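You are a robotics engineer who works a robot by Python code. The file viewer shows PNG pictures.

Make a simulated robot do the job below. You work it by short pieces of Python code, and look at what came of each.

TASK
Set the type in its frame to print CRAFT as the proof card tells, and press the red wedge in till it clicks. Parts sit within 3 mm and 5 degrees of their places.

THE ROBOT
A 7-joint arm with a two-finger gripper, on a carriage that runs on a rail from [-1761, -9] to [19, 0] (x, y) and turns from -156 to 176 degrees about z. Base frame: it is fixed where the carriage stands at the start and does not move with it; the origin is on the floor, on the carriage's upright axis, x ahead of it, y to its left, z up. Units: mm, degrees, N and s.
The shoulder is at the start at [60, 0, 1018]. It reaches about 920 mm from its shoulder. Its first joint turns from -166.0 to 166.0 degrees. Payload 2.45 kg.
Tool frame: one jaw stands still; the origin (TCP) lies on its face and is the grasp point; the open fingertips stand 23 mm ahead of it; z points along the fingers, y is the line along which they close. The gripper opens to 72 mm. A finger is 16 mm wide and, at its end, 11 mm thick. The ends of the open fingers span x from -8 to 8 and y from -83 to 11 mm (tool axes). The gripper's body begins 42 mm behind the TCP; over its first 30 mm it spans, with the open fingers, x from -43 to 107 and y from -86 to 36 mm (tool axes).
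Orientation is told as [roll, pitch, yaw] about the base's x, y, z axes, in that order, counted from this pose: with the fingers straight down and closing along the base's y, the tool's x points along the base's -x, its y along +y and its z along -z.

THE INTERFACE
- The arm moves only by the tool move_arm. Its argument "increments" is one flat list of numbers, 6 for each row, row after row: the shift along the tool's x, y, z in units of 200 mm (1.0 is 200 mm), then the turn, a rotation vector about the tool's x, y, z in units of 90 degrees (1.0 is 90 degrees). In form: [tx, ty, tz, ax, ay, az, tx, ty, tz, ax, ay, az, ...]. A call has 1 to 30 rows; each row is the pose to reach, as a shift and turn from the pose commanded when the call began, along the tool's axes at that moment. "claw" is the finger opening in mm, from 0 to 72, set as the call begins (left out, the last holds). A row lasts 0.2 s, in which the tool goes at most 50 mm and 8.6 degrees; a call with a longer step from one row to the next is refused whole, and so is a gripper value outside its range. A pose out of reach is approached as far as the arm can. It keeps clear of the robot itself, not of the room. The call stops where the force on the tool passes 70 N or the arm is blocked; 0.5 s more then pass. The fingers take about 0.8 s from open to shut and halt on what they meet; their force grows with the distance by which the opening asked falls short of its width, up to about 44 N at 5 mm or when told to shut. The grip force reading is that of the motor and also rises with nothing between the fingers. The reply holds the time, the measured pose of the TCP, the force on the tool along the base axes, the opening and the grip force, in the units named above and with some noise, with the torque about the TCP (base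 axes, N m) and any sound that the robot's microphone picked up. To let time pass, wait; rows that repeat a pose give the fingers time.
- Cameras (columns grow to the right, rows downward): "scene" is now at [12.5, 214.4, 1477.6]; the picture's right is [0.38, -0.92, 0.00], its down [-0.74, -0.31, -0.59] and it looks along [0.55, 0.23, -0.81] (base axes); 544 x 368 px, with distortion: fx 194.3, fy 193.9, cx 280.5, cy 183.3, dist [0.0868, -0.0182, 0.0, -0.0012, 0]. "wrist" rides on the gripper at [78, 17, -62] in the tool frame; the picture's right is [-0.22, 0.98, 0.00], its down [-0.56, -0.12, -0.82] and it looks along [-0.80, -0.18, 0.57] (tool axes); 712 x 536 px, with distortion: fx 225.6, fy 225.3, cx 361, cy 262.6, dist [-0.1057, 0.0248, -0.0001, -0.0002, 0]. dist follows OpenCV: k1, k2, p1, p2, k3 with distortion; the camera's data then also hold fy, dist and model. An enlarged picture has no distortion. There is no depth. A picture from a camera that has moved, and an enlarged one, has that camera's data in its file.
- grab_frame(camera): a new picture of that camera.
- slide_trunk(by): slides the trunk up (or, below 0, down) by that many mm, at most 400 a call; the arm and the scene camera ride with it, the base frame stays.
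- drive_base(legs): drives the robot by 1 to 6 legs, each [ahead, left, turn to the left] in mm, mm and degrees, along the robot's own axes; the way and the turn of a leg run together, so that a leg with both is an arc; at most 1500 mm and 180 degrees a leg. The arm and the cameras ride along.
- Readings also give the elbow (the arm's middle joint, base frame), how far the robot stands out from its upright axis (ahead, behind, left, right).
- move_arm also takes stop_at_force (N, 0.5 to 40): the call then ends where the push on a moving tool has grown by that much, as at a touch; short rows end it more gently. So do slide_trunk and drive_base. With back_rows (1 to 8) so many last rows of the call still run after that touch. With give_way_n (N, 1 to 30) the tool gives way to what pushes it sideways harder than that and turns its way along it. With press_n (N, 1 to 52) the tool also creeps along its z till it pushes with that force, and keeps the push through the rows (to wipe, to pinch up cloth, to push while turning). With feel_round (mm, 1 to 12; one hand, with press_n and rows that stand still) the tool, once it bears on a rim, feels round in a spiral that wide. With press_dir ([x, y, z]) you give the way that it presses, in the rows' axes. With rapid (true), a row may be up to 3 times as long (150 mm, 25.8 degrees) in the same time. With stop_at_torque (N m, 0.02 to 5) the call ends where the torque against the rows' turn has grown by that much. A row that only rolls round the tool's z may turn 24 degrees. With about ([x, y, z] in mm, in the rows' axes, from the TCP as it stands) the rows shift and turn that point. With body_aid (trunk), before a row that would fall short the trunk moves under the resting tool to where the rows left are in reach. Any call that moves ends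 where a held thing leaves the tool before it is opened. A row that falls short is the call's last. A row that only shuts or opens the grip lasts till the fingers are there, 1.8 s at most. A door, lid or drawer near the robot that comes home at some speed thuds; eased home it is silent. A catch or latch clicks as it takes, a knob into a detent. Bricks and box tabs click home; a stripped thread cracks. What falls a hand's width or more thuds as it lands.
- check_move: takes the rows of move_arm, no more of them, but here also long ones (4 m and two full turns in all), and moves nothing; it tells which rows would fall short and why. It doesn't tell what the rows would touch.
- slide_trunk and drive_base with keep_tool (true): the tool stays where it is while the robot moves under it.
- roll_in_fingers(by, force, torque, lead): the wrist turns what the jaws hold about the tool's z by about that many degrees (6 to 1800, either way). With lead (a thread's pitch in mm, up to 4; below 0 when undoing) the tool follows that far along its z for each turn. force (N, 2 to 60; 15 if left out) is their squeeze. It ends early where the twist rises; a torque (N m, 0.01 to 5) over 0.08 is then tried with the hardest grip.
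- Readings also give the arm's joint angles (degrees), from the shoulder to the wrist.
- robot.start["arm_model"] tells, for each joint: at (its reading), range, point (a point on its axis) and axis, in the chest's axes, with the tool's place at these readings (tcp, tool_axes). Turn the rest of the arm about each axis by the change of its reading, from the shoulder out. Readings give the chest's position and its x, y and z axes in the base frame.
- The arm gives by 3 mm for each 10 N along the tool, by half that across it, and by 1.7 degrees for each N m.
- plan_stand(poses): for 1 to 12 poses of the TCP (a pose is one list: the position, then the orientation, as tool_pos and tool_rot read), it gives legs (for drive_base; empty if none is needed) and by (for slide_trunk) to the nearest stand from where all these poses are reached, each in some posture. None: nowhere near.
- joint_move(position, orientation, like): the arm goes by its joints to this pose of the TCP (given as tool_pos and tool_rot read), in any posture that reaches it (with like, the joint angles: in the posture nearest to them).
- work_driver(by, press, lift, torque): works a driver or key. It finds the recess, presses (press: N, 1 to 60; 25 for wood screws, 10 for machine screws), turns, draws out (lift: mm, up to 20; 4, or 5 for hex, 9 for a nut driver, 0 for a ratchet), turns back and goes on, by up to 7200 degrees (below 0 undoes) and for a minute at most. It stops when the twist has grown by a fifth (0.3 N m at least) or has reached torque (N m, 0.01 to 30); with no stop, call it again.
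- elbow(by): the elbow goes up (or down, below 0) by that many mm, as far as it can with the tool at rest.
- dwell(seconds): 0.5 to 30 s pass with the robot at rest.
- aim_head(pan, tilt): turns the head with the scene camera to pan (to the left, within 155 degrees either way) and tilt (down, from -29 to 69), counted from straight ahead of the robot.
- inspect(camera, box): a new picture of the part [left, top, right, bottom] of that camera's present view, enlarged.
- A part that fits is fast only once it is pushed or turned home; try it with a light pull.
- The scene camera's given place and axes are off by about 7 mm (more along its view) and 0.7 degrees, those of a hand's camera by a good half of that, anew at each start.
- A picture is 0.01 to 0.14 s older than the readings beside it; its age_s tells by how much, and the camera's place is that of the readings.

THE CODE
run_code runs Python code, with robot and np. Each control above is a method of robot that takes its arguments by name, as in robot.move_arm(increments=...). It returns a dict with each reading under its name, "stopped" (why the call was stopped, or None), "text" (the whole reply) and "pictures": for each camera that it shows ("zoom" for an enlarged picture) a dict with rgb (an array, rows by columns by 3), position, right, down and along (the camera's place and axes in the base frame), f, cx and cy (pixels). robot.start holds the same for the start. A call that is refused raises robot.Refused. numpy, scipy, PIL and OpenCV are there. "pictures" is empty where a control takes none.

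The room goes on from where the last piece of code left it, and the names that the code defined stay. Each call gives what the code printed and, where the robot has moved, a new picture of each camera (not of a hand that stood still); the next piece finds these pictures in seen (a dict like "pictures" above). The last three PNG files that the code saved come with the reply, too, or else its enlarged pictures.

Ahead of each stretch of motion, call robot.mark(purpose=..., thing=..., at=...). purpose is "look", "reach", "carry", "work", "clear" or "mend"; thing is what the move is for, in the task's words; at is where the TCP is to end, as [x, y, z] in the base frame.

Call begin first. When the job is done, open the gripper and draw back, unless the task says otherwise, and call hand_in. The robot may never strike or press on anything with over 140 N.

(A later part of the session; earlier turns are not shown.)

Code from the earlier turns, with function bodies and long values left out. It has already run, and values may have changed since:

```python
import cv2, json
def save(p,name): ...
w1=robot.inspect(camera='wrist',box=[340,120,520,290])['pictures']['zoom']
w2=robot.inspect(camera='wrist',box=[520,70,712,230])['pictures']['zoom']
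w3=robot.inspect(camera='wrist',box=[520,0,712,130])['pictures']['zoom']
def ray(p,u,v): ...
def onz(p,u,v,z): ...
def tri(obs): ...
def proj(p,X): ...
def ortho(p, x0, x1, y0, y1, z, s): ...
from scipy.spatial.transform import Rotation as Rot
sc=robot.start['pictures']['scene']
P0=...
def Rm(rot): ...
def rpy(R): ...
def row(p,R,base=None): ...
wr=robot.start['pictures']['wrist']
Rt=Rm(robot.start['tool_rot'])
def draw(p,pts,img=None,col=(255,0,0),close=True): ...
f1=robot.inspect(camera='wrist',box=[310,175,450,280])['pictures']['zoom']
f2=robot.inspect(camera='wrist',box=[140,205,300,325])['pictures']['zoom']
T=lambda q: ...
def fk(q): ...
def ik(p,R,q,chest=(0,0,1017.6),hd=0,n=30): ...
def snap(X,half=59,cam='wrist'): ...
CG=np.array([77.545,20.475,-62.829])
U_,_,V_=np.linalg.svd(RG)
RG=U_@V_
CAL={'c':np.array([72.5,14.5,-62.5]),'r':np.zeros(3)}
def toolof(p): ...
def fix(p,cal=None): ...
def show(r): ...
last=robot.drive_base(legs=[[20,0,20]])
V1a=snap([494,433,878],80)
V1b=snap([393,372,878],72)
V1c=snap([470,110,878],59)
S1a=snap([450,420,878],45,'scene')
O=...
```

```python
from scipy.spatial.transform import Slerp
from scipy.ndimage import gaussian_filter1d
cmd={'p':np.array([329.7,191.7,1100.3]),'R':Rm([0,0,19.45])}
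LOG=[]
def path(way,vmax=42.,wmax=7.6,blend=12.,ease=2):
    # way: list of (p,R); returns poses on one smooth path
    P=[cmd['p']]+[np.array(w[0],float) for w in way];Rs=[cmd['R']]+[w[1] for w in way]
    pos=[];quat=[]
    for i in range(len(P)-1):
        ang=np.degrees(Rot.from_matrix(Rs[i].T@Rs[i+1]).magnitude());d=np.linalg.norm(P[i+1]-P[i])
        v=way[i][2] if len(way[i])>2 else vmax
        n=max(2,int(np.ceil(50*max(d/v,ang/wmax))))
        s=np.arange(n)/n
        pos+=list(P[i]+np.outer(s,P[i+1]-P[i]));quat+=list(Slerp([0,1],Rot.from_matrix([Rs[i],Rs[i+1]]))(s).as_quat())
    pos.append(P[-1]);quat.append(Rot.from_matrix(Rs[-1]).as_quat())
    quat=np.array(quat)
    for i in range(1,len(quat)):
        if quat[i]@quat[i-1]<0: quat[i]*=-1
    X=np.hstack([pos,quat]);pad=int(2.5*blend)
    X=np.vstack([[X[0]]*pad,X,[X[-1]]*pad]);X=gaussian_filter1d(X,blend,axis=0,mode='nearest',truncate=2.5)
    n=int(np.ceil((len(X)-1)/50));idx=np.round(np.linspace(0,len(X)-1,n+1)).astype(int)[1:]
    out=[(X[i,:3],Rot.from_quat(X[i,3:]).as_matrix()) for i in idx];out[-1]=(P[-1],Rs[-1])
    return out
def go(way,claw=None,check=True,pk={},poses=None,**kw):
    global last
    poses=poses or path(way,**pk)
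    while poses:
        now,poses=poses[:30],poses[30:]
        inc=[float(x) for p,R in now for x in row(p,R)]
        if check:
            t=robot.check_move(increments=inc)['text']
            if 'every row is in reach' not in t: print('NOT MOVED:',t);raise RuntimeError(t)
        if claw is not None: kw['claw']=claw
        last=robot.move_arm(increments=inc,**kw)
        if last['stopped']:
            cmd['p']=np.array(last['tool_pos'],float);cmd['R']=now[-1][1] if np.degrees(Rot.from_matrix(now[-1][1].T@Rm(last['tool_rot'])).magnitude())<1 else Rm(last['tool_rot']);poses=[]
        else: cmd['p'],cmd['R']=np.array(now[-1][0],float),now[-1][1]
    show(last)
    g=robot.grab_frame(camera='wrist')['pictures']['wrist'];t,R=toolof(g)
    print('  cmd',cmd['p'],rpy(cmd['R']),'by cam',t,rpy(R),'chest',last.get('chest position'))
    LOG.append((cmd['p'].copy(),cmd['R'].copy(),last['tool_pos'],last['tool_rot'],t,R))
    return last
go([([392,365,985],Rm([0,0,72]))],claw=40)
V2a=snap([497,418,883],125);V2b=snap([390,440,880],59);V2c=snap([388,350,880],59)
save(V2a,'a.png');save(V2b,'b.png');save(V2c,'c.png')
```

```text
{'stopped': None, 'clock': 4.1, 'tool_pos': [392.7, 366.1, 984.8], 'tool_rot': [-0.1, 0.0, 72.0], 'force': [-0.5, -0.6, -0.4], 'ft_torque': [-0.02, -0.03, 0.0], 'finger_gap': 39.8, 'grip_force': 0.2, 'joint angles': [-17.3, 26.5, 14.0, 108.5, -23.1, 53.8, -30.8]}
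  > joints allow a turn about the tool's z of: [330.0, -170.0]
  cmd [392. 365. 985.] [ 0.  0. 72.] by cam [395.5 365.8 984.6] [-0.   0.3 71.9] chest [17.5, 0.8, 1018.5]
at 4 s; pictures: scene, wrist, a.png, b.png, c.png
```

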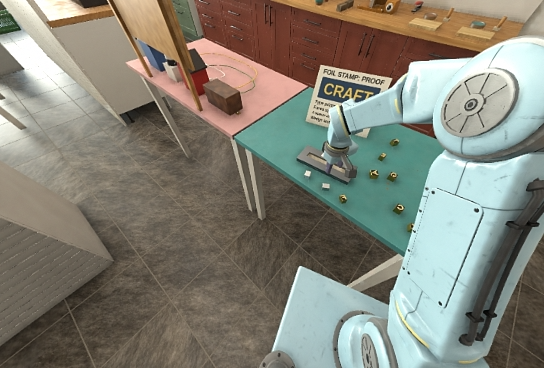

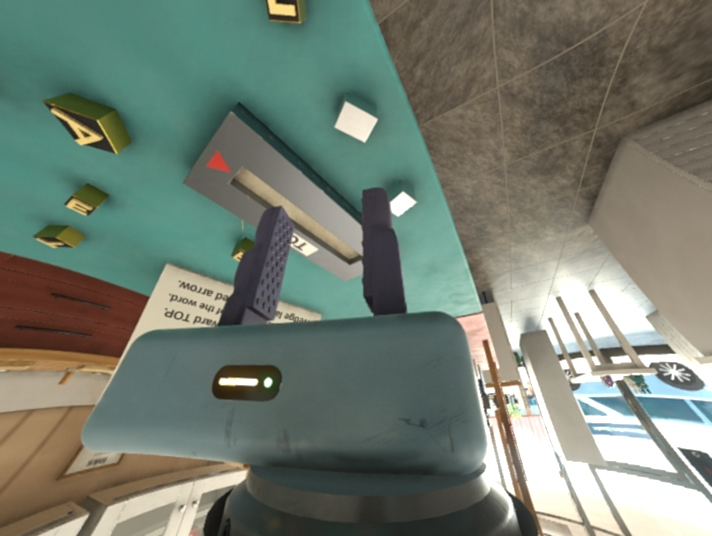

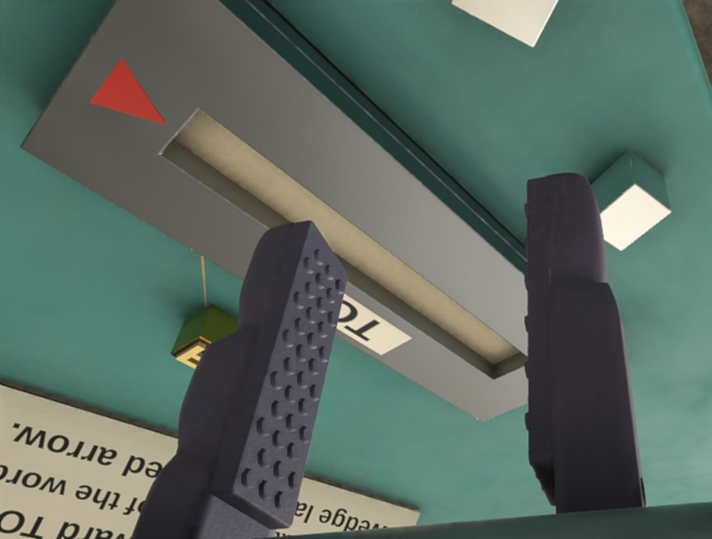

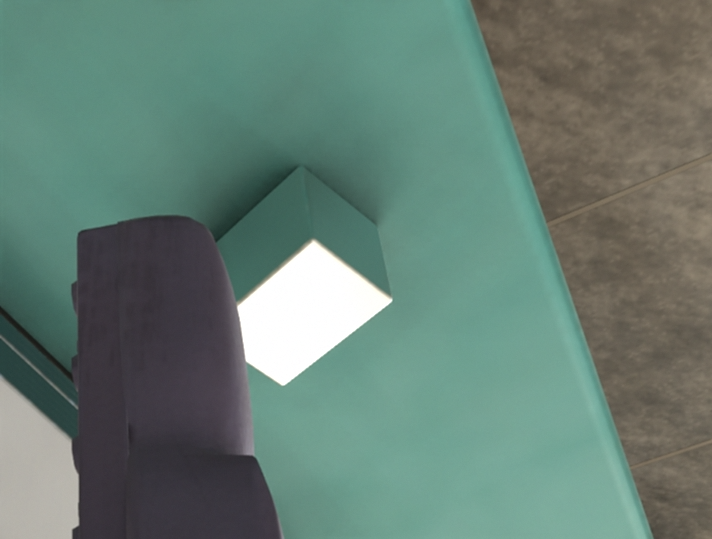

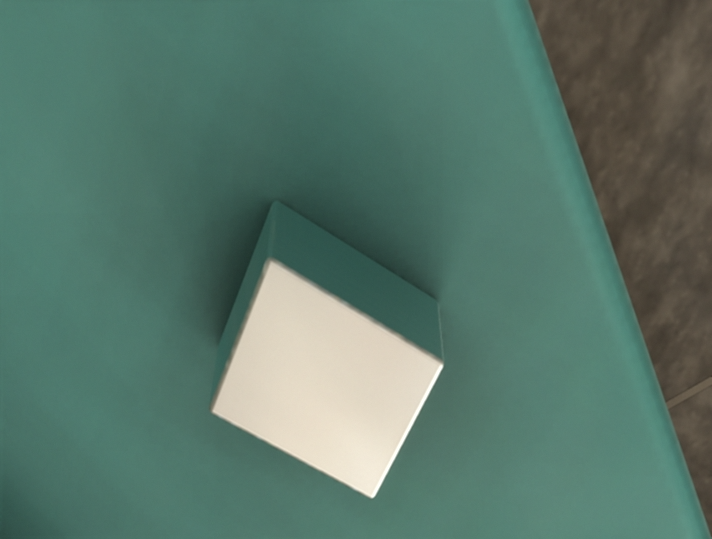

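```python
from scipy.optimize import least_squares
V2d=snap([500,305,883],70); V2A=snap([570,252,880],59); V2T=snap([790,270,880],59)
save(V2d,'a.png');save(V2A,'b.png');save(V2T,'c.png')
def tag(ps,r):
    for p in ps: p['tp']=np.array(r['tool_pos'],float);p['tR']=Rm(r['tool_rot'])
tag([w1,w2,w3,f1,f2],robot.start);tag([V1a,V1b,V1c],{'tool_pos':[329.3,192.7,1101.0],'tool_rot':[0,0,19.5]});tag([V2a,V2b,V2c,V2d,V2A,V2T],last)
O['fr_fr'].append((V2a,21,147));O['sl_nr'].append((V2a,199,108));O['sl_fr'].append((V2a,160,154))
O['sl_fl']=[(V1a,487,294),(V2a,493,380)];O['fr_fl']=[(V1a,506,344),(V2a,480,420)];O['arrow']=[(w2,183,320),(V1a,99,276),(V2a,168,126)]
O['S2a'].append((V2c,268,258));O['S2b'].append((V2c,444,363));O['S2c'].append((V2c,374,499));O['S2d'].append((V2c,210,411));O['S2a0'].append((V2c,275,200));O['S2b0'].append((V2c,439,299))
O['S1a']=[(V1b,521,285),(V2b,313,239)];O['S1b']=[(V1b,593,271),(V2b,393,299)];O['S1c']=[(V1b,559,344),(V2b,283,386)];O['S1a0']=[(V1b,494,252),(V2b,302,165)];O['S1b0']=[(V1b,563,238),(V2b,378,223)]
def fix(p,cal=None,mode='read'):
    cal=cal or CAL
    t,R=(p['tp'],p['tR']) if (mode=='read' and 'tp' in p) else toolof(p)
    Rc=R@Rot.from_rotvec(cal['r'],degrees=True).as_matrix()@RG
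    q=dict(p);q.update(position=t+R@cal['c'],right=Rc[:,0],down=Rc[:,1],along=Rc[:,2]);return q
def res(x,mode):
    cal={'c':x[:3],'r':x[3:6]};out=[]
    for k,o in O.items():
        oo=[(fix(p,cal,mode),u,v) for p,u,v in o];X,_=tri(oo)
        for p,u,v in oo:
            o_,d=ray(p,u,v);out+=list(np.cross(d,X-o_))
    return np.r_[out,(x[:3]-[75,15.5,-62.5])/4,x[3:6]/.5]
np.set_printoptions(precision=2)
for mode in('read','cam'):
    s=least_squares(res,np.r_[CAL['c'],0,0,0],args=(mode,));print(mode,s.x,np.sqrt(np.mean(s.fun**2)))
    cal={'c':s.x[:3],'r':s.x[3:]}
    for k,o in O.items(): print('  ',k,*tri([(fix(p,cal,mode),u,v) for p,u,v in o]))
```

```text
read [ 71.78  13.74 -62.49  -0.09  -0.41   0.09] 0.1890901006595027
   fr_nr [469.49 308.57 873.2 ] [0.0, 0.0]
   fr_fr [561.71 320.46 874.78] [0.1, 0.3, 0.2]
   sl_nr [498.83 341.72 874.48] [0.1, 0.3, 0.3]
   sl_fr [523.97 345.35 875.42] [0.1, 0.2, 0.2]
   S2a [395.33 345.82 876.66] [0.3, 0.3, 0.0]
   S2b [381.92 366.98 877.03] [0.3, 0.3, 0.1]
   S2c [398.34 377.3  877.4 ] [0.0, 0.1, 0.1]
   S2d [411.67 356.16 877.14] [0.2, 0.2, 0.0]
   S2a0 [395.4  345.67 857.74] [0.5, 0.3, 0.3]
   S2b0 [381.58 366.43 858.83] [0.3, 0.2, 0.1]
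   Ra [439.34  44.35 877.69] [0.3, 0.3]
   Rb [432.25  67.53 875.39] [0.3, 0.3]
   Rc [452.74  76.37 878.57] [0.3, 0.3]
   Ca [475.5  110.66 875.32] [0.3, 0.3]
   Cb [474.03 133.81 877.56] [0.2, 0.2]
   Cc [499.1  133.77 877.64] [0.0, 0.0]
   sl_fl [512.3  531.96 862.42] [0.3, 0.3]
   fr_fl [549.39 574.86 856.2 ] [1.0, 1.0]
   arrow [513.66 340.79 873.33] [0.3, 0.3, 0.0]
   S1a [391.46 437.14 875.07] [0.1, 0.1]
   S1b [384.18 454.49 876.28] [0.0, 0.0]
   S1c [408.01 464.32 875.62] [0.0, 0.0]
   S1a0 [391.17 436.67 856.31] [0.1, 0.1]
   S1b0 [383.76 453.43 857.91] [0.1, 0.1]
cam [ 71.67  20.19 -62.49   0.34  -0.97  -1.08] 0.31032813713759994
   fr_nr [464.81 312.65 878.36] [0.1, 0.1]
   fr_fr [555.7  326.48 879.91] [0.2, 0.2, 0.4]
   sl_nr [493.37 346.13 879.21] [0.1, 0.4, 0.3]
   sl_fr [517.96 350.14 880.36] [0.2, 0.1, 0.3]
   S2a [391.75 348.47 880.07] [0.2, 0.3, 0.2]
   S2b [378.23 369.18 880.02] [0.1, 0.2, 0.1]
   S2c [394.19 379.6  880.58] [0.3, 0.2, 0.2]
   S2d [407.6  358.89 880.74] [0.1, 0.2, 0.2]
   S2a0 [392.08 348.44 861.14] [0.3, 0.3, 0.2]
   S2b0 [378.12 368.75 861.85] [0.1, 0.1, 0.0]
   Ra [442.    51.78 880.47] [0.3, 0.3]
   Rb [434.34  74.74 878.38] [0.3, 0.3]
   Rc [454.2   83.98 882.09] [0.3, 0.3]
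   Ca [475.61 118.39 879.66] [0.3, 0.3]
   Cb [473.46 141.25 882.09] [0.3, 0.3]
   Cc [498.   141.66 882.65] [0.6, 0.6]
   sl_fl [494.57 520.12 878.  ] [0.5, 0.5]
   fr_fl [529.32 561.94 871.72] [1.0, 1.0]
   arrow [507.98 345.5  878.17] [0.4, 0.4, 0.1]
   S1a [386.61 438.63 877.97] [0.2, 0.2]
   S1b [379.04 455.39 879.36] [0.2, 0.2]
   S1c [402.36 465.53 878.86] [0.2, 0.2]
   S1a0 [386.48 438.16 859.48] [0.3, 0.3]
   S1b0 [378.82 454.41 861.19] [0.1, 0.1]
at 4 s; pictures: a.png, b.png, c.png
```

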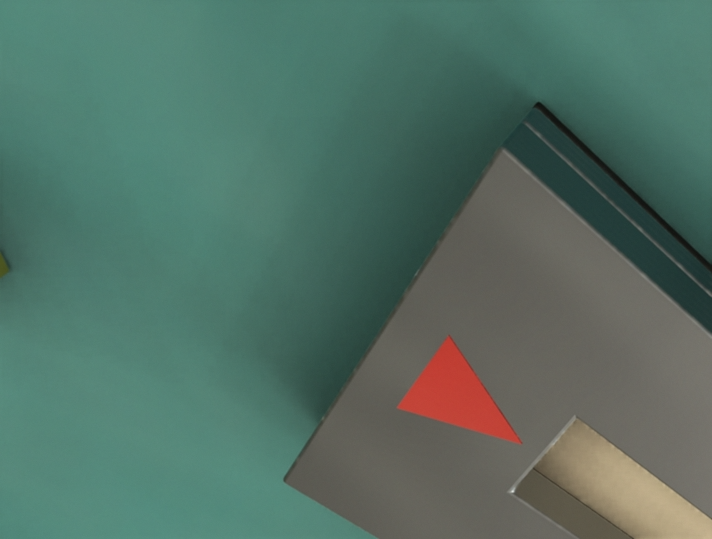

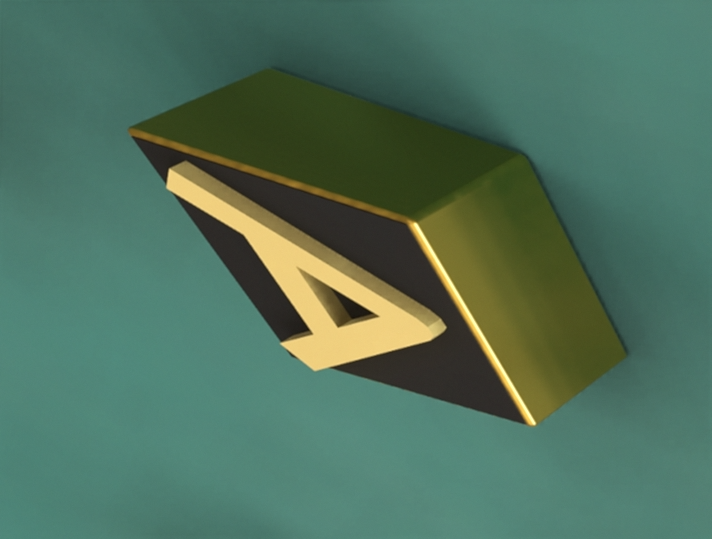

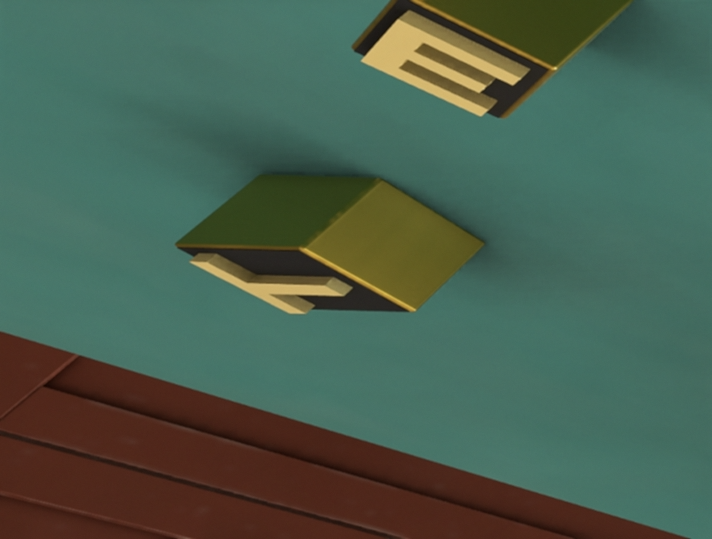

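```python
CAL={'c':np.array([71.5,13.7,-62.7]),'r':np.array([-0.09,-0.3,0.09])}
def snap(X,half=59,cam='wrist'):
    base=dict(robot.grab_frame(camera=cam)['pictures'][cam])
    if cam=='wrist': tag([base],last)
    b2=fix(base) if cam=='wrist' else base
    u,v=proj(b2,X)[0];H,W=base['rgb'].shape[:2];hv=half*H/W
    u=min(max(u,half),W-half);v=min(max(v,hv),H-hv)
    z=dict(robot.inspect(camera=cam,box=[u-half,v-hv,u+half,v+hv])['pictures']['zoom'])
    if cam=='wrist': tag([z],last)
    return z
go([([383.5,443.5,925],Rm([0,0,112]))])
V3a=snap([399,450,880],62);V3b=snap([505,430,874],200);V3c=snap([495,500,872],59)
save(V3a,'a.png');save(V3b,'b.png');save(V3c,'c.png')
```

```text
{'stopped': None, 'clock': 5.9, 'tool_pos': [384.4, 444.9, 924.9], 'tool_rot': [0.1, 0.1, 112.1], 'force': [0.3, 0.2, 0.4], 'ft_torque': [0.02, -0.01, -0.01], 'finger_gap': 39.8, 'grip_force': 0.0, 'joint angles': [-19.6, 39.2, 21.7, 99.5, -33.1, 52.5, -55.9]}
  > joints allow a turn about the tool's z of: [360.0, -130.0]
  cmd [383.5 443.5 925. ] [  0.   0. 112.] by cam [387.21 447.7  923.1 ] [  0.24   0.29 111.85] chest [17.5, 0.7, 1018.6]
at 6 s; pictures: scene, wrist, a.png, b.png, c.png
```

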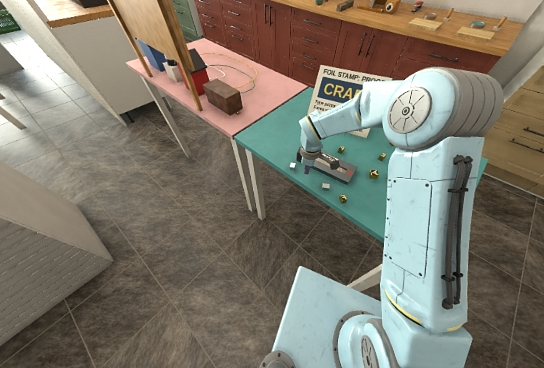

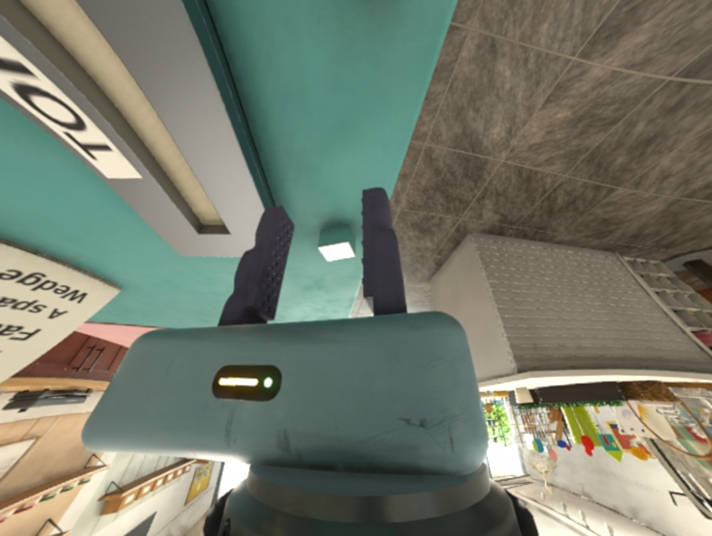

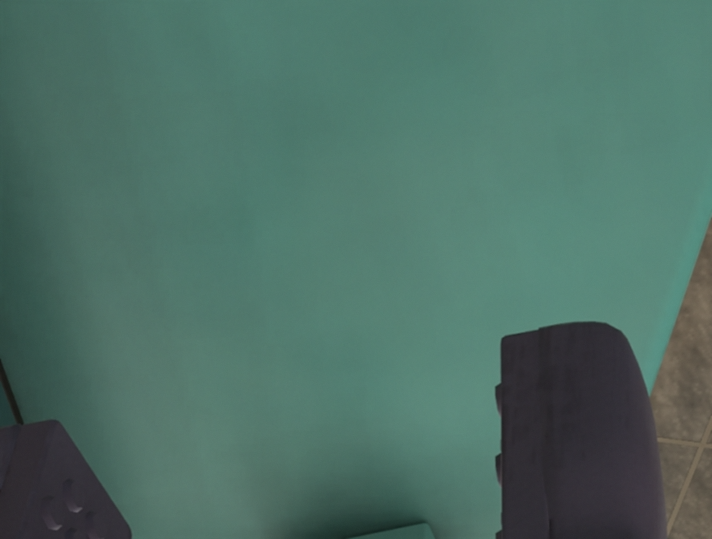

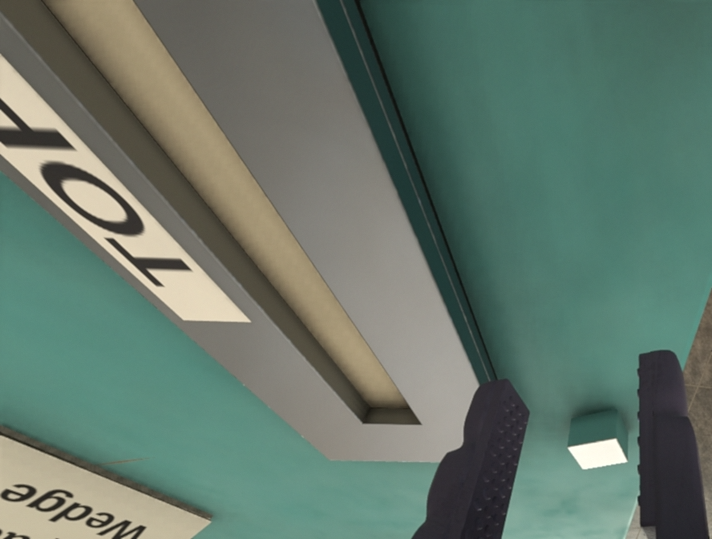

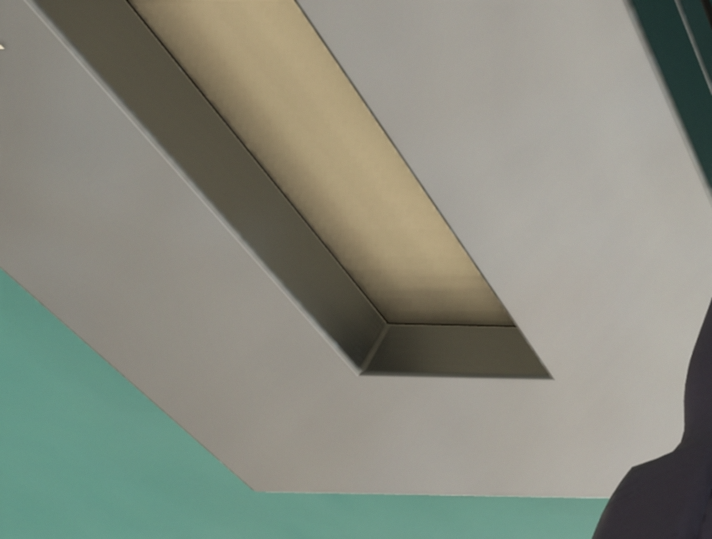

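```python
print(last['text'])
p=fix(V3c)
for nm,(u,v) in {'sl_fl':(359,375),'sl_nl':(555,380),'fr_fl':(257,492)}.items(): print(nm,onz(p,u,v,874))
for nm,(u,v) in {'sl_fl':(487,294),'sl_nl':(524,249),'fr_fl':(506,344)}.items(): print(nm,onz(fix(V1a),u,v,874))
print(tri([(p,359,375),(fix(V1a),487,294),(fix(V2a),493,380)]))
X=onz(fix(V3b),597,453,877);print('spacer',X)
V3a=snap(X,59);save(V3a,'a.png')
s=snap([400,470,880],40,'scene');save(s,'b.png');save(S1a,'c.png')
```

```text
clock: 5.9
tool_pos: [384.4, 444.9, 924.9]
tool_rot: [0.1, 0.1, 112.1]
force: [0.3, 0.2, 0.4]
ft_torque: [0.02, -0.01, -0.01]
finger_gap: 39.8
grip_force: 0.0
joint angles: [-19.6, 39.2, 21.7, 99.5, -33.1, 52.5, -55.9]
elbow: [282.9, 209.5, 1311.5]
joints allow a turn about the tool's z of: [360.0, -130.0]
trunk travel left (down, up): [-501.0, 89.0]
robot x, y, heading: [19.4, 0.1, 19.4]
stands out: [573.0, 1917.0, 770.0, 218.0]
chest position: [17.5, 0.7, 1018.6]
chest axes: [[0.9425, 0.3343, 0.0], [-0.3343, 0.9425, 0.0], [0.0, 0.0001, 1.0]]
head pan, tilt: [22.4, 53.6]
sl_fl [503.58 518.22 874.  ]
sl_nl [475.9  514.71 874.  ]
fr_fl [533.09 552.09 874.  ]
sl_fl [501.47 517.57 874.  ]
sl_nl [475.49 513.63 874.  ]
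fr_fl [530.59 551.23 874.  ]
(array([498.88, 512.47, 878.31]), [0.6, 1.0, 0.5])
spacer [394.04 518.83 877.  ]
at 6 s; pictures: a.png, b.png, c.png
```

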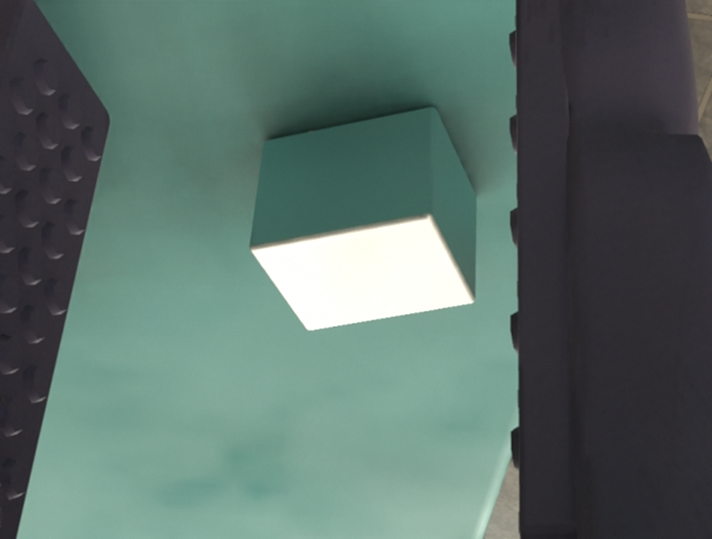

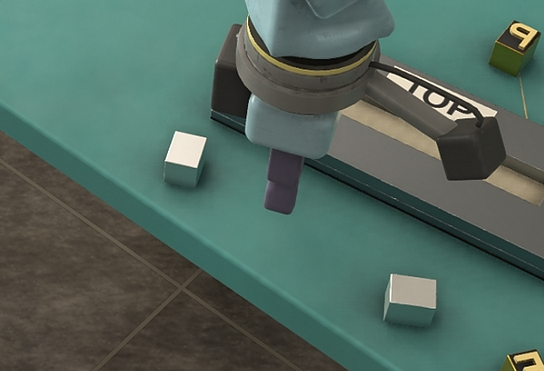

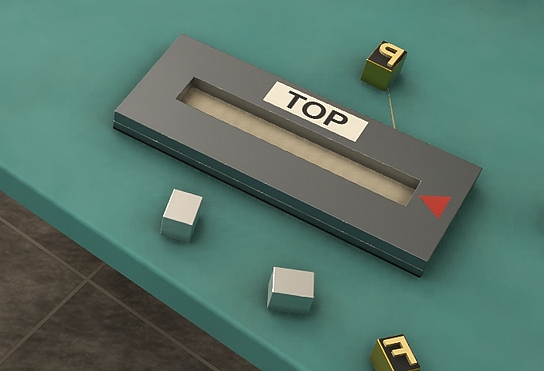

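```python
# bundle adjustment with level planes: each feature = (xy name, level name)
OB=[]
def add(view,p,items):
    for name,lev,u,v in items: OB.append((view,p,name,lev,u,v))
vid={id(w1):0,id(w2):0,id(w3):0,id(V1a):1,id(V1b):1,id(V1c):1,id(V2a):2,id(V2b):2,id(V2c):2}
for k,o in O.items():
    lev='table' if k.endswith('0') else 'sp' if k[0]=='S' else 'ty' if k[0] in 'RC' else 'fr'
    for p,u,v in o: add(vid[id(p)],p,[(k.rstrip('0'),lev,u,v)])
add(1,V1a,[('sl_nl','fr',524,249),('fr_nl','fr',656,181),('fr_nl','table',636,153),('fr_nr','table',56,159),('sl_fl','floor',477,279)])
add(1,V1c,[('Ca','table',378,230),('Cb','table',462,238),('Rb','table',176,54),('Rc','table',229,146)])
add(2,V2d,[('fr_nr','fr',503,149),('fr_nr','table',538,101),('fr_fr','fr',283,481),('arrow','fr',523,444),('sl_nr','fr',575,416),('sl_fr','fr',510,492)])
add(2,V2A,[('Aa','ty',128,132),('Ab','ty',416,221),('Ac','ty',534,427),('Aa','table',275,68),('Ab','table',525,153),('Ac','table',628,353)])
add(0,w1,[('Aa','ty',508,284),('Ab','ty',552,251),('Ac','ty',573,277),('Aa','table',494,259),('Ab','table',539,229)])
add(3,V3c,[('sl_fl','fr',359,375),('sl_nl','fr',555,380),('fr_fl','fr',257,492),('sl_fl','floor',387,323)])
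add(3,V3a,[('Na','sp',430,215),('Nb','sp',475,302),('Nc','sp',308,331),('Nd','sp',250,248),('Na','table',435,106),('Nd','table',265,139)])
add(3,V3b,[('lab_nl','fr',252,322),('lab_fl','fr',184,320)]);add(1,V1a,[('lab_nl','fr',364,307),('lab_fl','fr',341,341),('lab_nr','fr',208,309),('lab_fr','fr',192,343)])
add(2,V2a,[('lab_nl','fr',412,338),('lab_fl','fr',381,356)]);add(0,w2,[('lab_nl','fr',528,264),('lab_fl','fr',491,314),('lab_nr','fr',314,319),('lab_fr','fr',289,362)])
FING=[(f1,264,86,[8,0,23]),(f2,418,70,[8,-72,23]),(f2,491,145,[-8,-72,23])]
def camdir(p,u,v):
    d=np.array([(u-p['cx'])/p['f'],(v-p['cy'])/p['f'],1]);return d/np.linalg.norm(d)
LEV={'table':857.5,'sp':877,'ty':877,'fr':874,'floor':864}
def BA(verbose=True):
    global CAL,XY,DP
    names=sorted({o[2] for o in OB});levs=list(LEV);views=sorted({o[0] for o in OB})
    xy0={n:np.mean([onz(fix(o[1]),o[4],o[5],LEV[o[3]])[:2] for o in OB if o[2]==n],0) for n in names}
    x0=np.r_[CAL['c'],CAL['r'],[LEV[l] for l in levs],np.zeros(6*len(views)),np.ravel([xy0[n] for n in names])]
    D=np.array([RG@camdir(o[1],o[4],o[5]) for o in OB]);TP=np.array([o[1]['tp'] for o in OB]);TR=np.array([o[1]['tR'] for o in OB])
    W=np.array([1/np.hypot(1.2/o[1]['f'],.0012) for o in OB])
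    iv=[views.index(o[0]) for o in OB];il=[levs.index(o[3]) for o in OB];inn=[names.index(o[2]) for o in OB]
    nl,nv=len(levs),len(views)
    sig=np.array([[1.2,1.2,.4,.08,.08,.2] if v==0 else [.35,.35,.35,.08,.08,.08] for v in views])
    def f(x):
        c=x[:3];Rr=Rot.from_rotvec(x[3:6],degrees=True).as_matrix();L=x[6:6+nl];dp=x[6+nl:6+nl+6*nv].reshape(-1,6);xy=x[6+nl+6*nv:].reshape(-1,2)
        R=Rot.from_rotvec(dp[iv,3:],degrees=True).as_matrix()@TR
        o=TP+dp[iv,:3]+R@c;d=np.einsum('nij,nj->ni',R,D@Rr.T)
        X=np.c_[xy[inn],L[il]]-o;X/=np.linalg.norm(X,axis=1)[:,None]
        fr=[np.cross(Rr@RG@camdir(p,u,v),np.array(Q)-c)/.4 for p,u,v,Q in FING]
        return np.r_[(np.cross(d,X)*W[:,None]).ravel(),(dp/sig).ravel(),np.ravel(fr),x[3:6]/.5]
    s=least_squares(f,x0,loss='soft_l1',f_scale=2);x=s.x
    CAL={'c':x[:3],'r':x[3:6]}
    for i,l in enumerate(levs): LEV[l]=float(x[6+i])
    DP=dict(zip(views,x[6+nl:6+nl+6*nv].reshape(-1,6)));XY=dict(zip(names,x[6+nl+6*nv:].reshape(-1,2)))
    if verbose:
        print(CAL,{k:round(v,2) for k,v in LEV.items()},'rms',np.sqrt(np.mean(s.fun**2)));print(DP)
        e=np.linalg.norm(s.fun[:3*len(OB)].reshape(-1,3),axis=1);print([(o[0],o[2],o[3],round(float(a),1)) for o,a in zip(OB,e) if a>2.5])
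def seg(a,b):
    d=XY[b]-XY[a];return round(float(np.linalg.norm(d)),2),round(float(np.degrees(np.arctan2(d[1],d[0]))),2)
BA()
for k,v in XY.items(): print(k,v,end='; ')
print()
for a,b in (('sl_nr','sl_nl'),('sl_fr','sl_fl'),('sl_nl','sl_fl'),('sl_nr','sl_fr'),('fr_nr','fr_nl'),('Na','Nd'),('Na','Nb'),('Nb','Nc'),('S2a','S2b'),('S2a','S2d'),('Aa','Ab'),('Ab','Ac'),('Ra','Rb'),('Rb','Rc'),('Ca','Cb'),('Cb','Cc')): print(a,b,seg(a,b))
```

```text
{'c': array([ 71.69,  13.63, -62.47]), 'r': array([-0.04, -0.4 ,  0.05])} {'table': 857.17, 'sp': 876.64, 'ty': 877.64, 'fr': 874.72, 'floor': 864.56} rms 0.32495301113715447
{0: array([ 0.55,  0.26, -0.04, -0.01,  0.01,  0.04]), 1: array([-0.  ,  0.04,  0.07,  0.05, -0.  , -0.08]), 2: array([ 0.04, -0.09,  0.1 , -0.01, -0.04,  0.05]), 3: array([-0.08,  0.03, -0.14, -0.01,  0.02,  0.01])}
[]
Aa [572.33 237.69]; Ab [556.38 257.27]; Ac [577.81 273.79]; Ca [474.34 110.89]; Cb [474.28 133.65]; Cc [499.34 133.63]; Na [386.03 505.99]; Nb [377.57 523.74]; Nc [400.33 534.73]; Nd [408.8  516.56]; Ra [439.73  44.21]; Rb [431.44  67.92]; Rc [453.92  75.89]; S1a [391.32 435.96]; S1b [384.29 453.97]; S1c [407.93 463.27]; S2a [395.71 345.76]; S2b [382.23 367.02]; S2c [398.88 377.64]; S2d [412.19 356.27]; arrow [512.88 340.14]; fr_fl [531.97 550.68]; fr_fr [562.5  320.45]; fr_nl [437.94 538.43]; fr_nr [468.84 307.77]; lab_fl [539.01 470.81]; lab_fr [548.19 400.62]; lab_nl [516.44 467.32]; lab_nr [525.63 397.04]; sl_fl [502.74 517.22]; sl_fr [525.11 345.48]; sl_nl [475.35 513.73]; sl_nr [498.87 341.55]; 
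sl_nr sl_nl (173.78, 97.78)
sl_fr sl_fl (173.2, 97.42)
sl_nl sl_fl (27.61, 7.26)
sl_nr sl_fr (26.54, 8.5)
fr_nr fr_nl (232.72, 97.63)
Na Nd (25.1, 24.9)
Na Nb (19.66, 115.49)
Nb Nc (25.28, 25.78)
S2a S2b (25.18, 122.37)
S2a S2d (19.55, 32.53)
Aa Ab (25.25, 129.16)
Ab Ac (27.06, 37.63)
Ra Rb (25.12, 109.26)
Rb Rc (23.85, 19.52)
Ca Cb (22.77, 90.16)
Cb Cc (25.06, -0.06)
at 6 s; pictures: none, as the robot has not moved
```

```python
keys=list(P0)
def tl(k,u,v):
    i=keys.index(k);u-=300*(i%4);v-=350*(i//4);x,y=P0[k];return np.array([x+25-v/5,y+30-u/5,882.])
def mp(u,v): return np.array([850-v/2,560-u/2,882.])
known=[(tl('A',660,112),'Ac','ty'),(tl('A',745,218),'Ab','ty'),(tl('A',841,141),'Aa','ty'),(tl('A',751,305),'Ab','table'),(tl('R',1133,161),'Ra','ty'),(tl('R',1016,202),'Rb','ty'),(tl('R',976,91),'Rc','ty'),(tl('R',997,270),'Rb','table'),
(tl('C',208,537),'Ca','ty'),(tl('C',96,535),'Cb','ty'),(tl('C',96,413),'Cc','ty'),(tl('S2',671,473),'S2c','sp'),(tl('S2',723,552),'S2b','sp'),(tl('S2',829,488),'S2a','sp'),(tl('S2',777,406),'S2d','sp'),
(mp(79,709),'sl_fl','fr'),(mp(421,663),'sl_fr','fr'),(mp(426,716),'sl_nr','fr'),(mp(86,762),'sl_nl','fr'),(mp(469,590),'fr_fr','fr'),(mp(13,649),'fr_fl','fr'),(mp(38,836),'fr_nl','fr')]
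def scray(x,Q): return sc['position']+x[:3],Rot.from_rotvec(x[3:],degrees=True).apply(Q-sc['position'])
def scz(x,Q,z):
    o,d=scray(x,Q);return (o+d*(z-o[2])/d[2])[:2]
s=least_squares(lambda x:np.r_[np.ravel([(scz(x,Q,LEV[l])-XY[n])/.4 for Q,n,l in known]),x[:3]/7,x[3:]/.7],np.zeros(6));SX=s.x;print(SX,np.abs(s.fun).max()*.4)
def rect(c):
    c=np.array(c);e=np.roll(c,-1,0)-c
    return c.mean(0),np.linalg.norm(e,axis=1),np.degrees(np.arctan2(e[:,1],e[:,0]))
Tc=[scz(SX,tl('T',*q),LEV['ty']) for q in((68,155),(157,214),(223,107))];Tc.append(Tc[0]+Tc[2]-Tc[1]);print('T',rect(Tc))
print('T wrist',[onz(fix(V2T),u,v,LEV['ty'])[:2] for u,v in((417,312),(302,248),(175,245))])
print('F',rect([scz(SX,tl('F',*q),LEV['ty']) for q in((426,63),(378,130),(483,202),(529,132))]))
print('F wrist',rect([onz(fix(w3),u,v,LEV['ty'])[:2] for u,v in((186,233),(243,281),(172,354),(117,312))]))
Wb=[scz(SX,tl('W',*q),LEV['table']) for q in((972,617),(1092,608))];print('W base',Wb,np.linalg.norm(Wb[0]-Wb[1]))
for z in(877,878,880,882): 
    Wc=[scz(SX,tl('W',*q),z) for q in((996,516),(1119,508),(1115,429),(991,437))];print(z,Wc[:2],rect(Wc))
```

```text
[ 4.71 -3.55  3.37 -0.23  0.34 -0.05] 0.8282470305860556
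T (array([803.6, 273.5]), array([21.34, 25.18, 21.34, 25.18]), array([-123.21,  -31.85,   56.79,  148.15]))
T wrist [array([798.59, 288.72]), array([786.89, 270.92]), array([808.25, 257.31])]
F (array([394.6 , 284.54]), array([16.61, 25.61, 16.88, 24.93]), array([ 144.26, -124.33,  -33.43,   56.31]))
F wrist (array([394.26, 284.68]), array([25.2 , 17.01, 24.79, 16.96]), array([  55.67,  -35.84, -124.44,  145.57]))
W base [array([722.51,  63.17]), array([724.46,  38.16])] 25.091093388663698
877 [array([720.33,  63.03]), array([722.03,  38.21])] (array([729.08,  51.08]), array([24.88, 15.83, 25.08, 15.84]), array([ -86.1 ,    2.97,   93.88, -176.32]))
878 [array([719.17,  63.28]), array([720.86,  38.5 ])] (array([727.91,  51.35]), array([24.84, 15.81, 25.04, 15.81]), array([ -86.1 ,    2.97,   93.88, -176.32]))
880 [array([716.84,  63.77]), array([718.53,  39.07])] (array([725.55,  51.88]), array([24.76, 15.75, 24.95, 15.76]), array([ -86.1 ,    2.97,   93.88, -176.32]))
882 [array([714.51,  64.26]), array([716.19,  39.64])] (array([723.19,  52.4 ]), array([24.67, 15.7 , 24.87, 15.71]), array([ -86.1 ,    2.97,   93.88, -176.32]))
at 6 s; pictures: none, as the robot has not moved
```

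```python
cmd['p']=cmd['p']+[0.8,1.25,-0.15]
H=25.15
WID={'S1':19.55,'T':21.3,'F':16.9,'A':27.05,'R':23.85,'C':22.75,'S2':19.55,'W':15.9}
PC={'S1':[393.18,520.25,25.4],'T':[803.5,273.2,-32.8],'F':[394.4,284.6,55.6],'A':[575.07,255.74,128.4],'R':[446.83,60.05,-70.6],'C':[486.84,122.26,0.05],'S2':[397.25,361.67,-57.6],'W':[731.2,50.6,-86.3]}
def u2(a): return np.array([np.cos(np.radians(a)),np.sin(np.radians(a)),0])
def boxpts(k,pose,z):
    c=np.array([pose[0],pose[1],z]);a=u2(pose[2])*H/2;b=u2(pose[2]+90)*WID[k]/2
    return [c-a-b,c+a-b,c+a+b,c-a+b]
def dots(p,pts,img=None,col=(255,0,0)):
    img=p['rgb'].copy() if img is None else img
    for u,v in proj(p,pts):
        if abs(u)<5000 and abs(v)<5000: cv2.circle(img,(int(round(u*16)),int(round(v*16))),32,col,-1,cv2.LINE_AA,4)
    return img
def gpos(k,gap,z):
    x,y,a=PC[k];return np.array([x,y,z])-u2(a)*(H/2+gap)
def lookpiece(k,top):
    z=snap([PC[k][0],PC[k][1],872],59);p=fix(z);pts=boxpts(k,PC[k],top)+boxpts(k,PC[k],LEV['table'])[:2]
    save(dots(p,pts),'a.png');print(np.round(proj(p,pts)).tolist());return z
robot.mark(purpose='reach',thing='first spacer',at=gpos('S1',1.2,892.2).tolist())
Rg=Rm([0,0,115.4])
go([(gpos('S1',4,914),Rg)])
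V4a=lookpiece('S1',LEV['sp']);V4b=snap([490,515,872],75);save(V4b,'b.png')
```

```text
{'stopped': None, 'clock': 7.0, 'tool_pos': [377.7, 512.0, 913.2], 'tool_rot': [0.2, 0.2, 115.3], 'force': [-0.3, 0.0, 0.0], 'ft_torque': [0.02, 0.01, 0.01], 'finger_gap': 39.8, 'grip_force': 0.1, 'joint angles': [-25.6, 46.0, 21.4, 87.5, -35.8, 58.9, -57.5]}
  > joints allow a turn about the tool's z of: [350.0, -130.0]
  cmd [378.21 513.14 914.  ] [  0.    0.  115.4] by cam [380.26 514.12 913.09] [  0.22   0.08 115.11] chest [17.5, 0.6, 1018.6]
[[463.0, 191.0], [188.0, 248.0], [270.0, 411.0], [513.0, 368.0], [467.0, 69.0], [217.0, 125.0]]
at 7 s; pictures: scene, wrist, a.png, b.png
```

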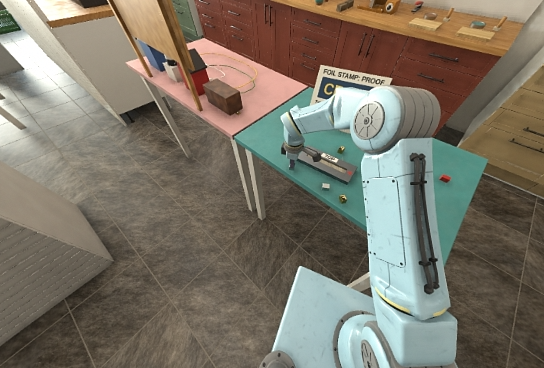

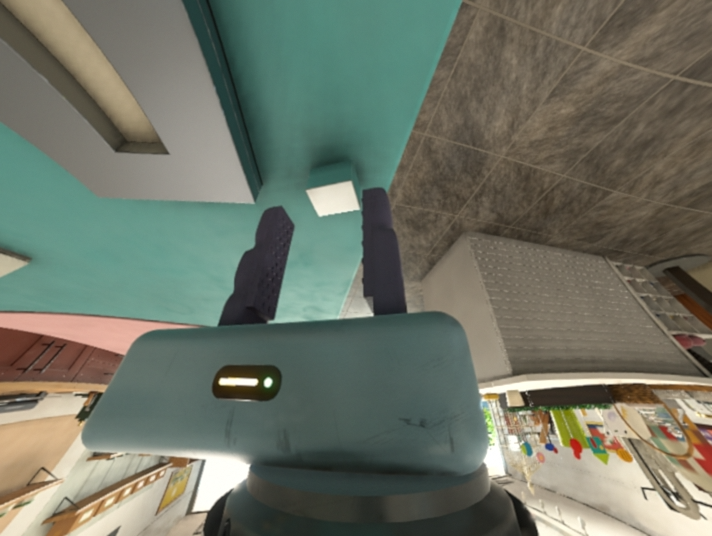

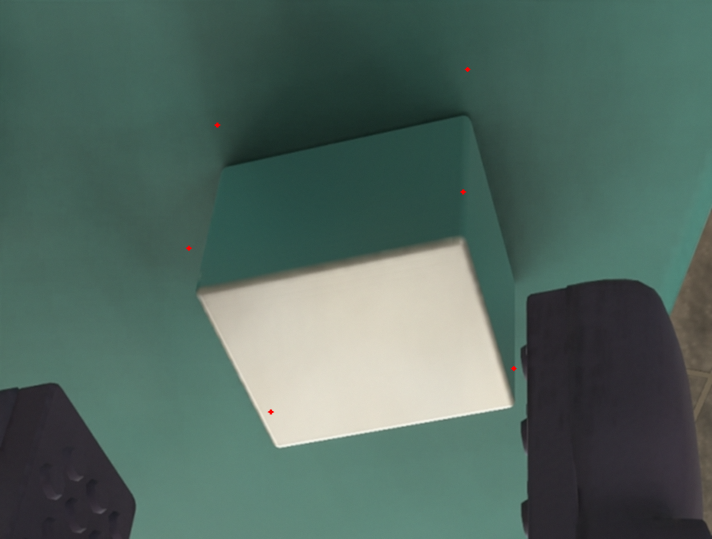

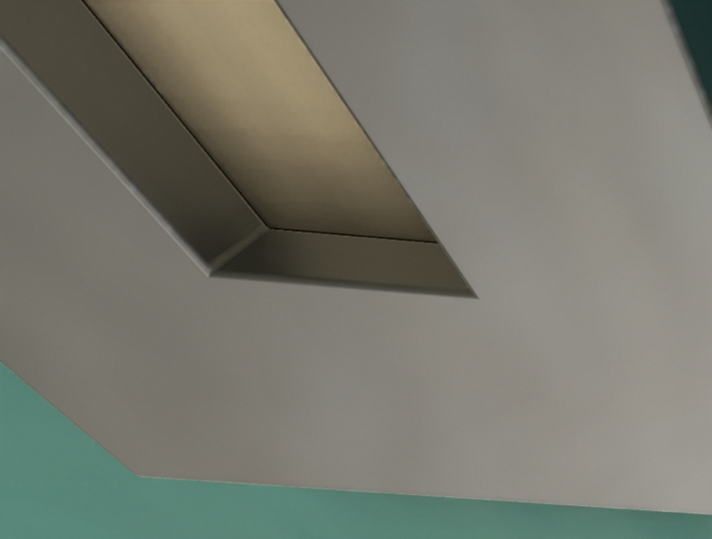

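```python
add(4,V4a,[('Ma','sp',464,237),('Md','sp',195,290),('Mc','sp',277,448),('Mb','sp',514,407),('Ma','table',468,114),('Md','table',223,167)])
add(4,V4b,[('sl_fl','fr',209,276),('sl_nl','fr',480,299),('fr_fl','fr',138,476),('sl_fl','floor',269,228)])
BA()
print(rect([XY[k] for k in('Ma','Md','Mc','Mb')]))
for k in('sl_fl','sl_nl','sl_fr','sl_nr'):print(k,XY[k])
```

```text
{'c': array([ 71.76,  13.58, -62.42]), 'r': array([-0.03, -0.43,  0.02])} {'table': 857.11, 'sp': 876.57, 'ty': 877.58, 'fr': 874.67, 'floor': 864.34} rms 0.31554789730200206
{0: array([ 0.59,  0.26, -0.04, -0.01,  0.01,  0.03]), 1: array([-0.01,  0.02,  0.07,  0.05,  0.  , -0.08]), 2: array([ 0.04, -0.07,  0.11, -0.01, -0.04,  0.05]), 3: array([-0.12,  0.06, -0.11, -0.01,  0.02,  0.01]), 4: array([ 0.04, -0.03, -0.04, -0.  ,  0.01, -0.  ])}
[]
(array([392.28, 524.87]), array([25.4 , 20.1 , 25.31, 20.08]), array([  25.39,  115.66, -154.58,  -64.61]))
sl_fl [502.86 517.52]
sl_nl [475.25 513.99]
sl_fr [525.24 345.63]
sl_nr [498.98 341.68]
at 7 s; pictures: none, as the robot has not moved
```

```python
PC['S1']=[392.28,524.87,25.5];WID['S1']=WID['S2']=19.8
def sync(w=1.0):
    cmd['p']=cmd['p']+w*(np.array(last['tool_pos'])-cmd['p'])
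sync(.6)
Rg=Rm([0,0,115.5])
robot.mark(purpose='reach',thing='first spacer',at=gpos('S1',1.2,892.2).tolist())
go([(gpos('S1',1.3,892.3),Rg,12)])
def grip(claw):
    global last
    last=robot.move_arm(increments=[0.]*6,claw=claw);show(last)
grip(22)
V5a=lookpiece('S1',LEV['sp'])
```

```text
{'stopped': None, 'clock': 8.3, 'tool_pos': [379.7, 518.9, 892.3], 'tool_rot': [0.0, 0.1, 115.8], 'force': [-0.8, 0.7, -0.7], 'ft_torque': [0.0, -0.03, 0.02], 'finger_gap': 39.8, 'grip_force': 0.1, 'joint angles': [-26.2, 48.5, 21.0, 86.2, -36.1, 57.5, -57.1]}
  > joints allow a turn about the tool's z of: [340.0, -130.0]
  cmd [379.76 518.9  892.3 ] [  0.    0.  115.5] by cam [383.07 521.19 892.16] [  0.19   0.11 115.57] chest [17.5, 0.7, 1018.6]
{'stopped': None, 'clock': 8.9, 'tool_pos': [379.7, 518.9, 892.2], 'tool_rot': [0.0, 0.1, 115.8], 'force': [0.2, 0.2, 0.7], 'ft_torque': [-0.02, 0.0, -0.02], 'finger_gap': 24.5, 'grip_force': 23.1, 'joint angles': [-26.2, 48.5, 21.0, 86.2, -36.1, 57.5, -57.1]}
  > mean force: [0.19, -0.04, 0.04]
  > joints allow a turn about the tool's z of: [340.0, -130.0]
[[482.0, 193.0], [162.0, 249.0], [255.0, 418.0], [533.0, 376.0], [484.0, 36.0], [195.0, 93.0]]
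at 9 s; pictures: scene, wrist, a.png
```

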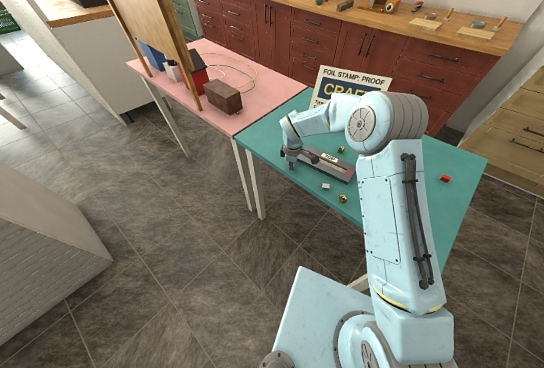

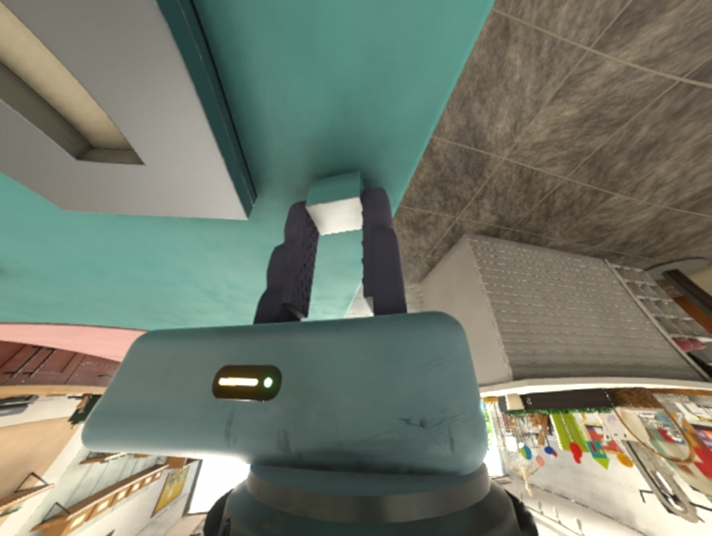

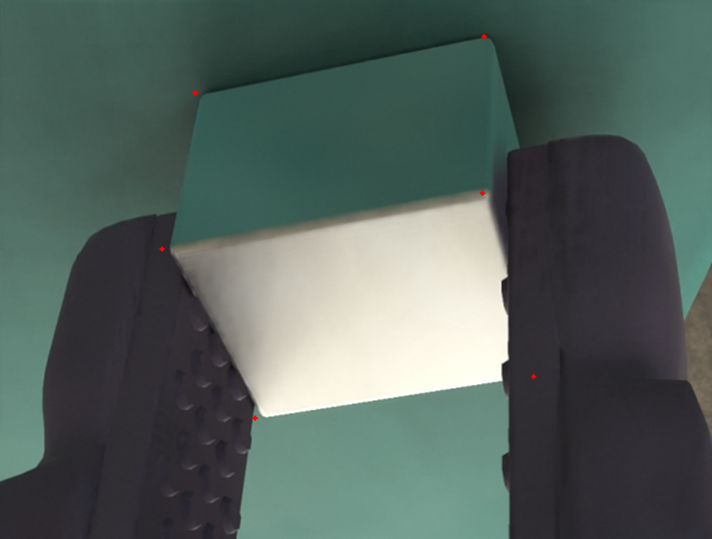

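```python
def fitbox(z,k,picks,top,bottom,init):
    # picks: (corner index, 't'/'b', u, v); corners: 0 foot-right, 1 head-right, 2 head-left, 3 foot-left
    p=fix(z)
    def f(x):
        return np.ravel([proj(p,boxpts(k,x,top if l=='t' else bottom)[i])[0]-[u,v] for i,l,u,v in picks])
    s=least_squares(f,init);print(k,'fit',s.x,'px',np.round(s.fun,1));return s.x
HELD={}
def hold(k,pose):
    R=Rm(last['tool_rot']);t=np.array(last['tool_pos'])
    HELD.update(k=k,p=R.T@(np.array([pose[0],pose[1],LEV['table']])-t),R=R.T@Rot.from_euler('z',pose[2],degrees=True).as_matrix());print('in hand',HELD['p'])
SA=7.63;SL=np.array([489.1,515.4,0])
def slot(s,z=0,w=0): return SL+u2(SA-90)*s+u2(SA)*w+[0,0,z]
def put(s,z,w=0,a=None):
    R=Rot.from_euler('z',SA if a is None else a,degrees=True).as_matrix()@HELD['R'].T
    return slot(s,z,w)-R@HELD['p'],R
def sw(X): 
    d=np.array([X[0],X[1],0])-SL;return np.array([d@u2(SA-90),d@u2(SA)])
def heldnow():
    R=Rm(last['tool_rot']);c=np.array(last['tool_pos'])+R@HELD['p'];print('held: s,w',sw(c),'z',round(c[2],2),'rpy',Rot.from_matrix(R@HELD['R']).as_euler('xyz',degrees=True));return c
x=fitbox(V5a,'S1',[(0,'t',490,191),(1,'t',170,249),(2,'t',263,418),(0,'b',491,37),(1,'b',202,94)],LEV['sp'],LEV['table'],PC['S1'])
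x[2]=last['tool_rot'][2]-90
hold('S1',x)
p,R=put(12.0,878)
robot.mark(purpose='carry',thing='first spacer',at=put(10.5,864.3)[0].tolist())
up=cmd['p']+[3,0,30]
go([(up,cmd['R'],25),(p+[0,0,9],R),(p,R,12)])
c=heldnow()
def lookslot(c,half=70):
    z=snap([c[0],c[1],880],half);p=fix(z);s0=sw(c)[0];im=z['rgb'].copy()
    for w in(-13.4,13.4): im=dots(p,[slot(s,LEV['fr'],w) for s in np.r_[0,172.8,np.arange(max(0,s0-30),min(173,s0+70),8)]],im)
    R=Rm(last['tool_rot']);Rp=R@HELD['R'];k=HELD['k']
    im=dots(p,[c+Rp@[a*H/2,b*WID[k]/2,0] for a in(-1,1) for b in(-1,1)],im,(0,255,0))
    save(im,'a.png');return z
V6=lookslot(c)
```

```text
S1 fit [391.64 524.74  25.79] px [ 0.   1.3 -0.   0.5 -0.2  0.1 -0.1 -1.4  0.3 -0.5]
in hand [ -0.12 -13.29  35.09]
{'stopped': None, 'clock': 10.6, 'tool_pos': [475.3, 501.8, 914.1], 'tool_rot': [0.2, 0.1, 97.9], 'force': [-0.5, -0.3, -0.4], 'ft_torque': [0.01, 0.03, 0.02], 'finger_gap': 24.5, 'grip_force': 23.7, 'joint angles': [-21.5, 51.8, 16.9, 73.2, -34.1, 67.4, -56.1]}
  > joints allow a turn about the tool's z of: [330.0, -130.0]
  cmd [477.53 501.68 913.09] [-0.    0.1  97.63] by cam [481.39 503.99 911.82] [ 0.39  0.23 97.78] chest [17.6, 0.7, 1018.5]
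held: s,w [11.52 -2.32] z 878.96 rpy [-0.   0.2  7.9]
at 11 s; pictures: scene, wrist, a.png
```

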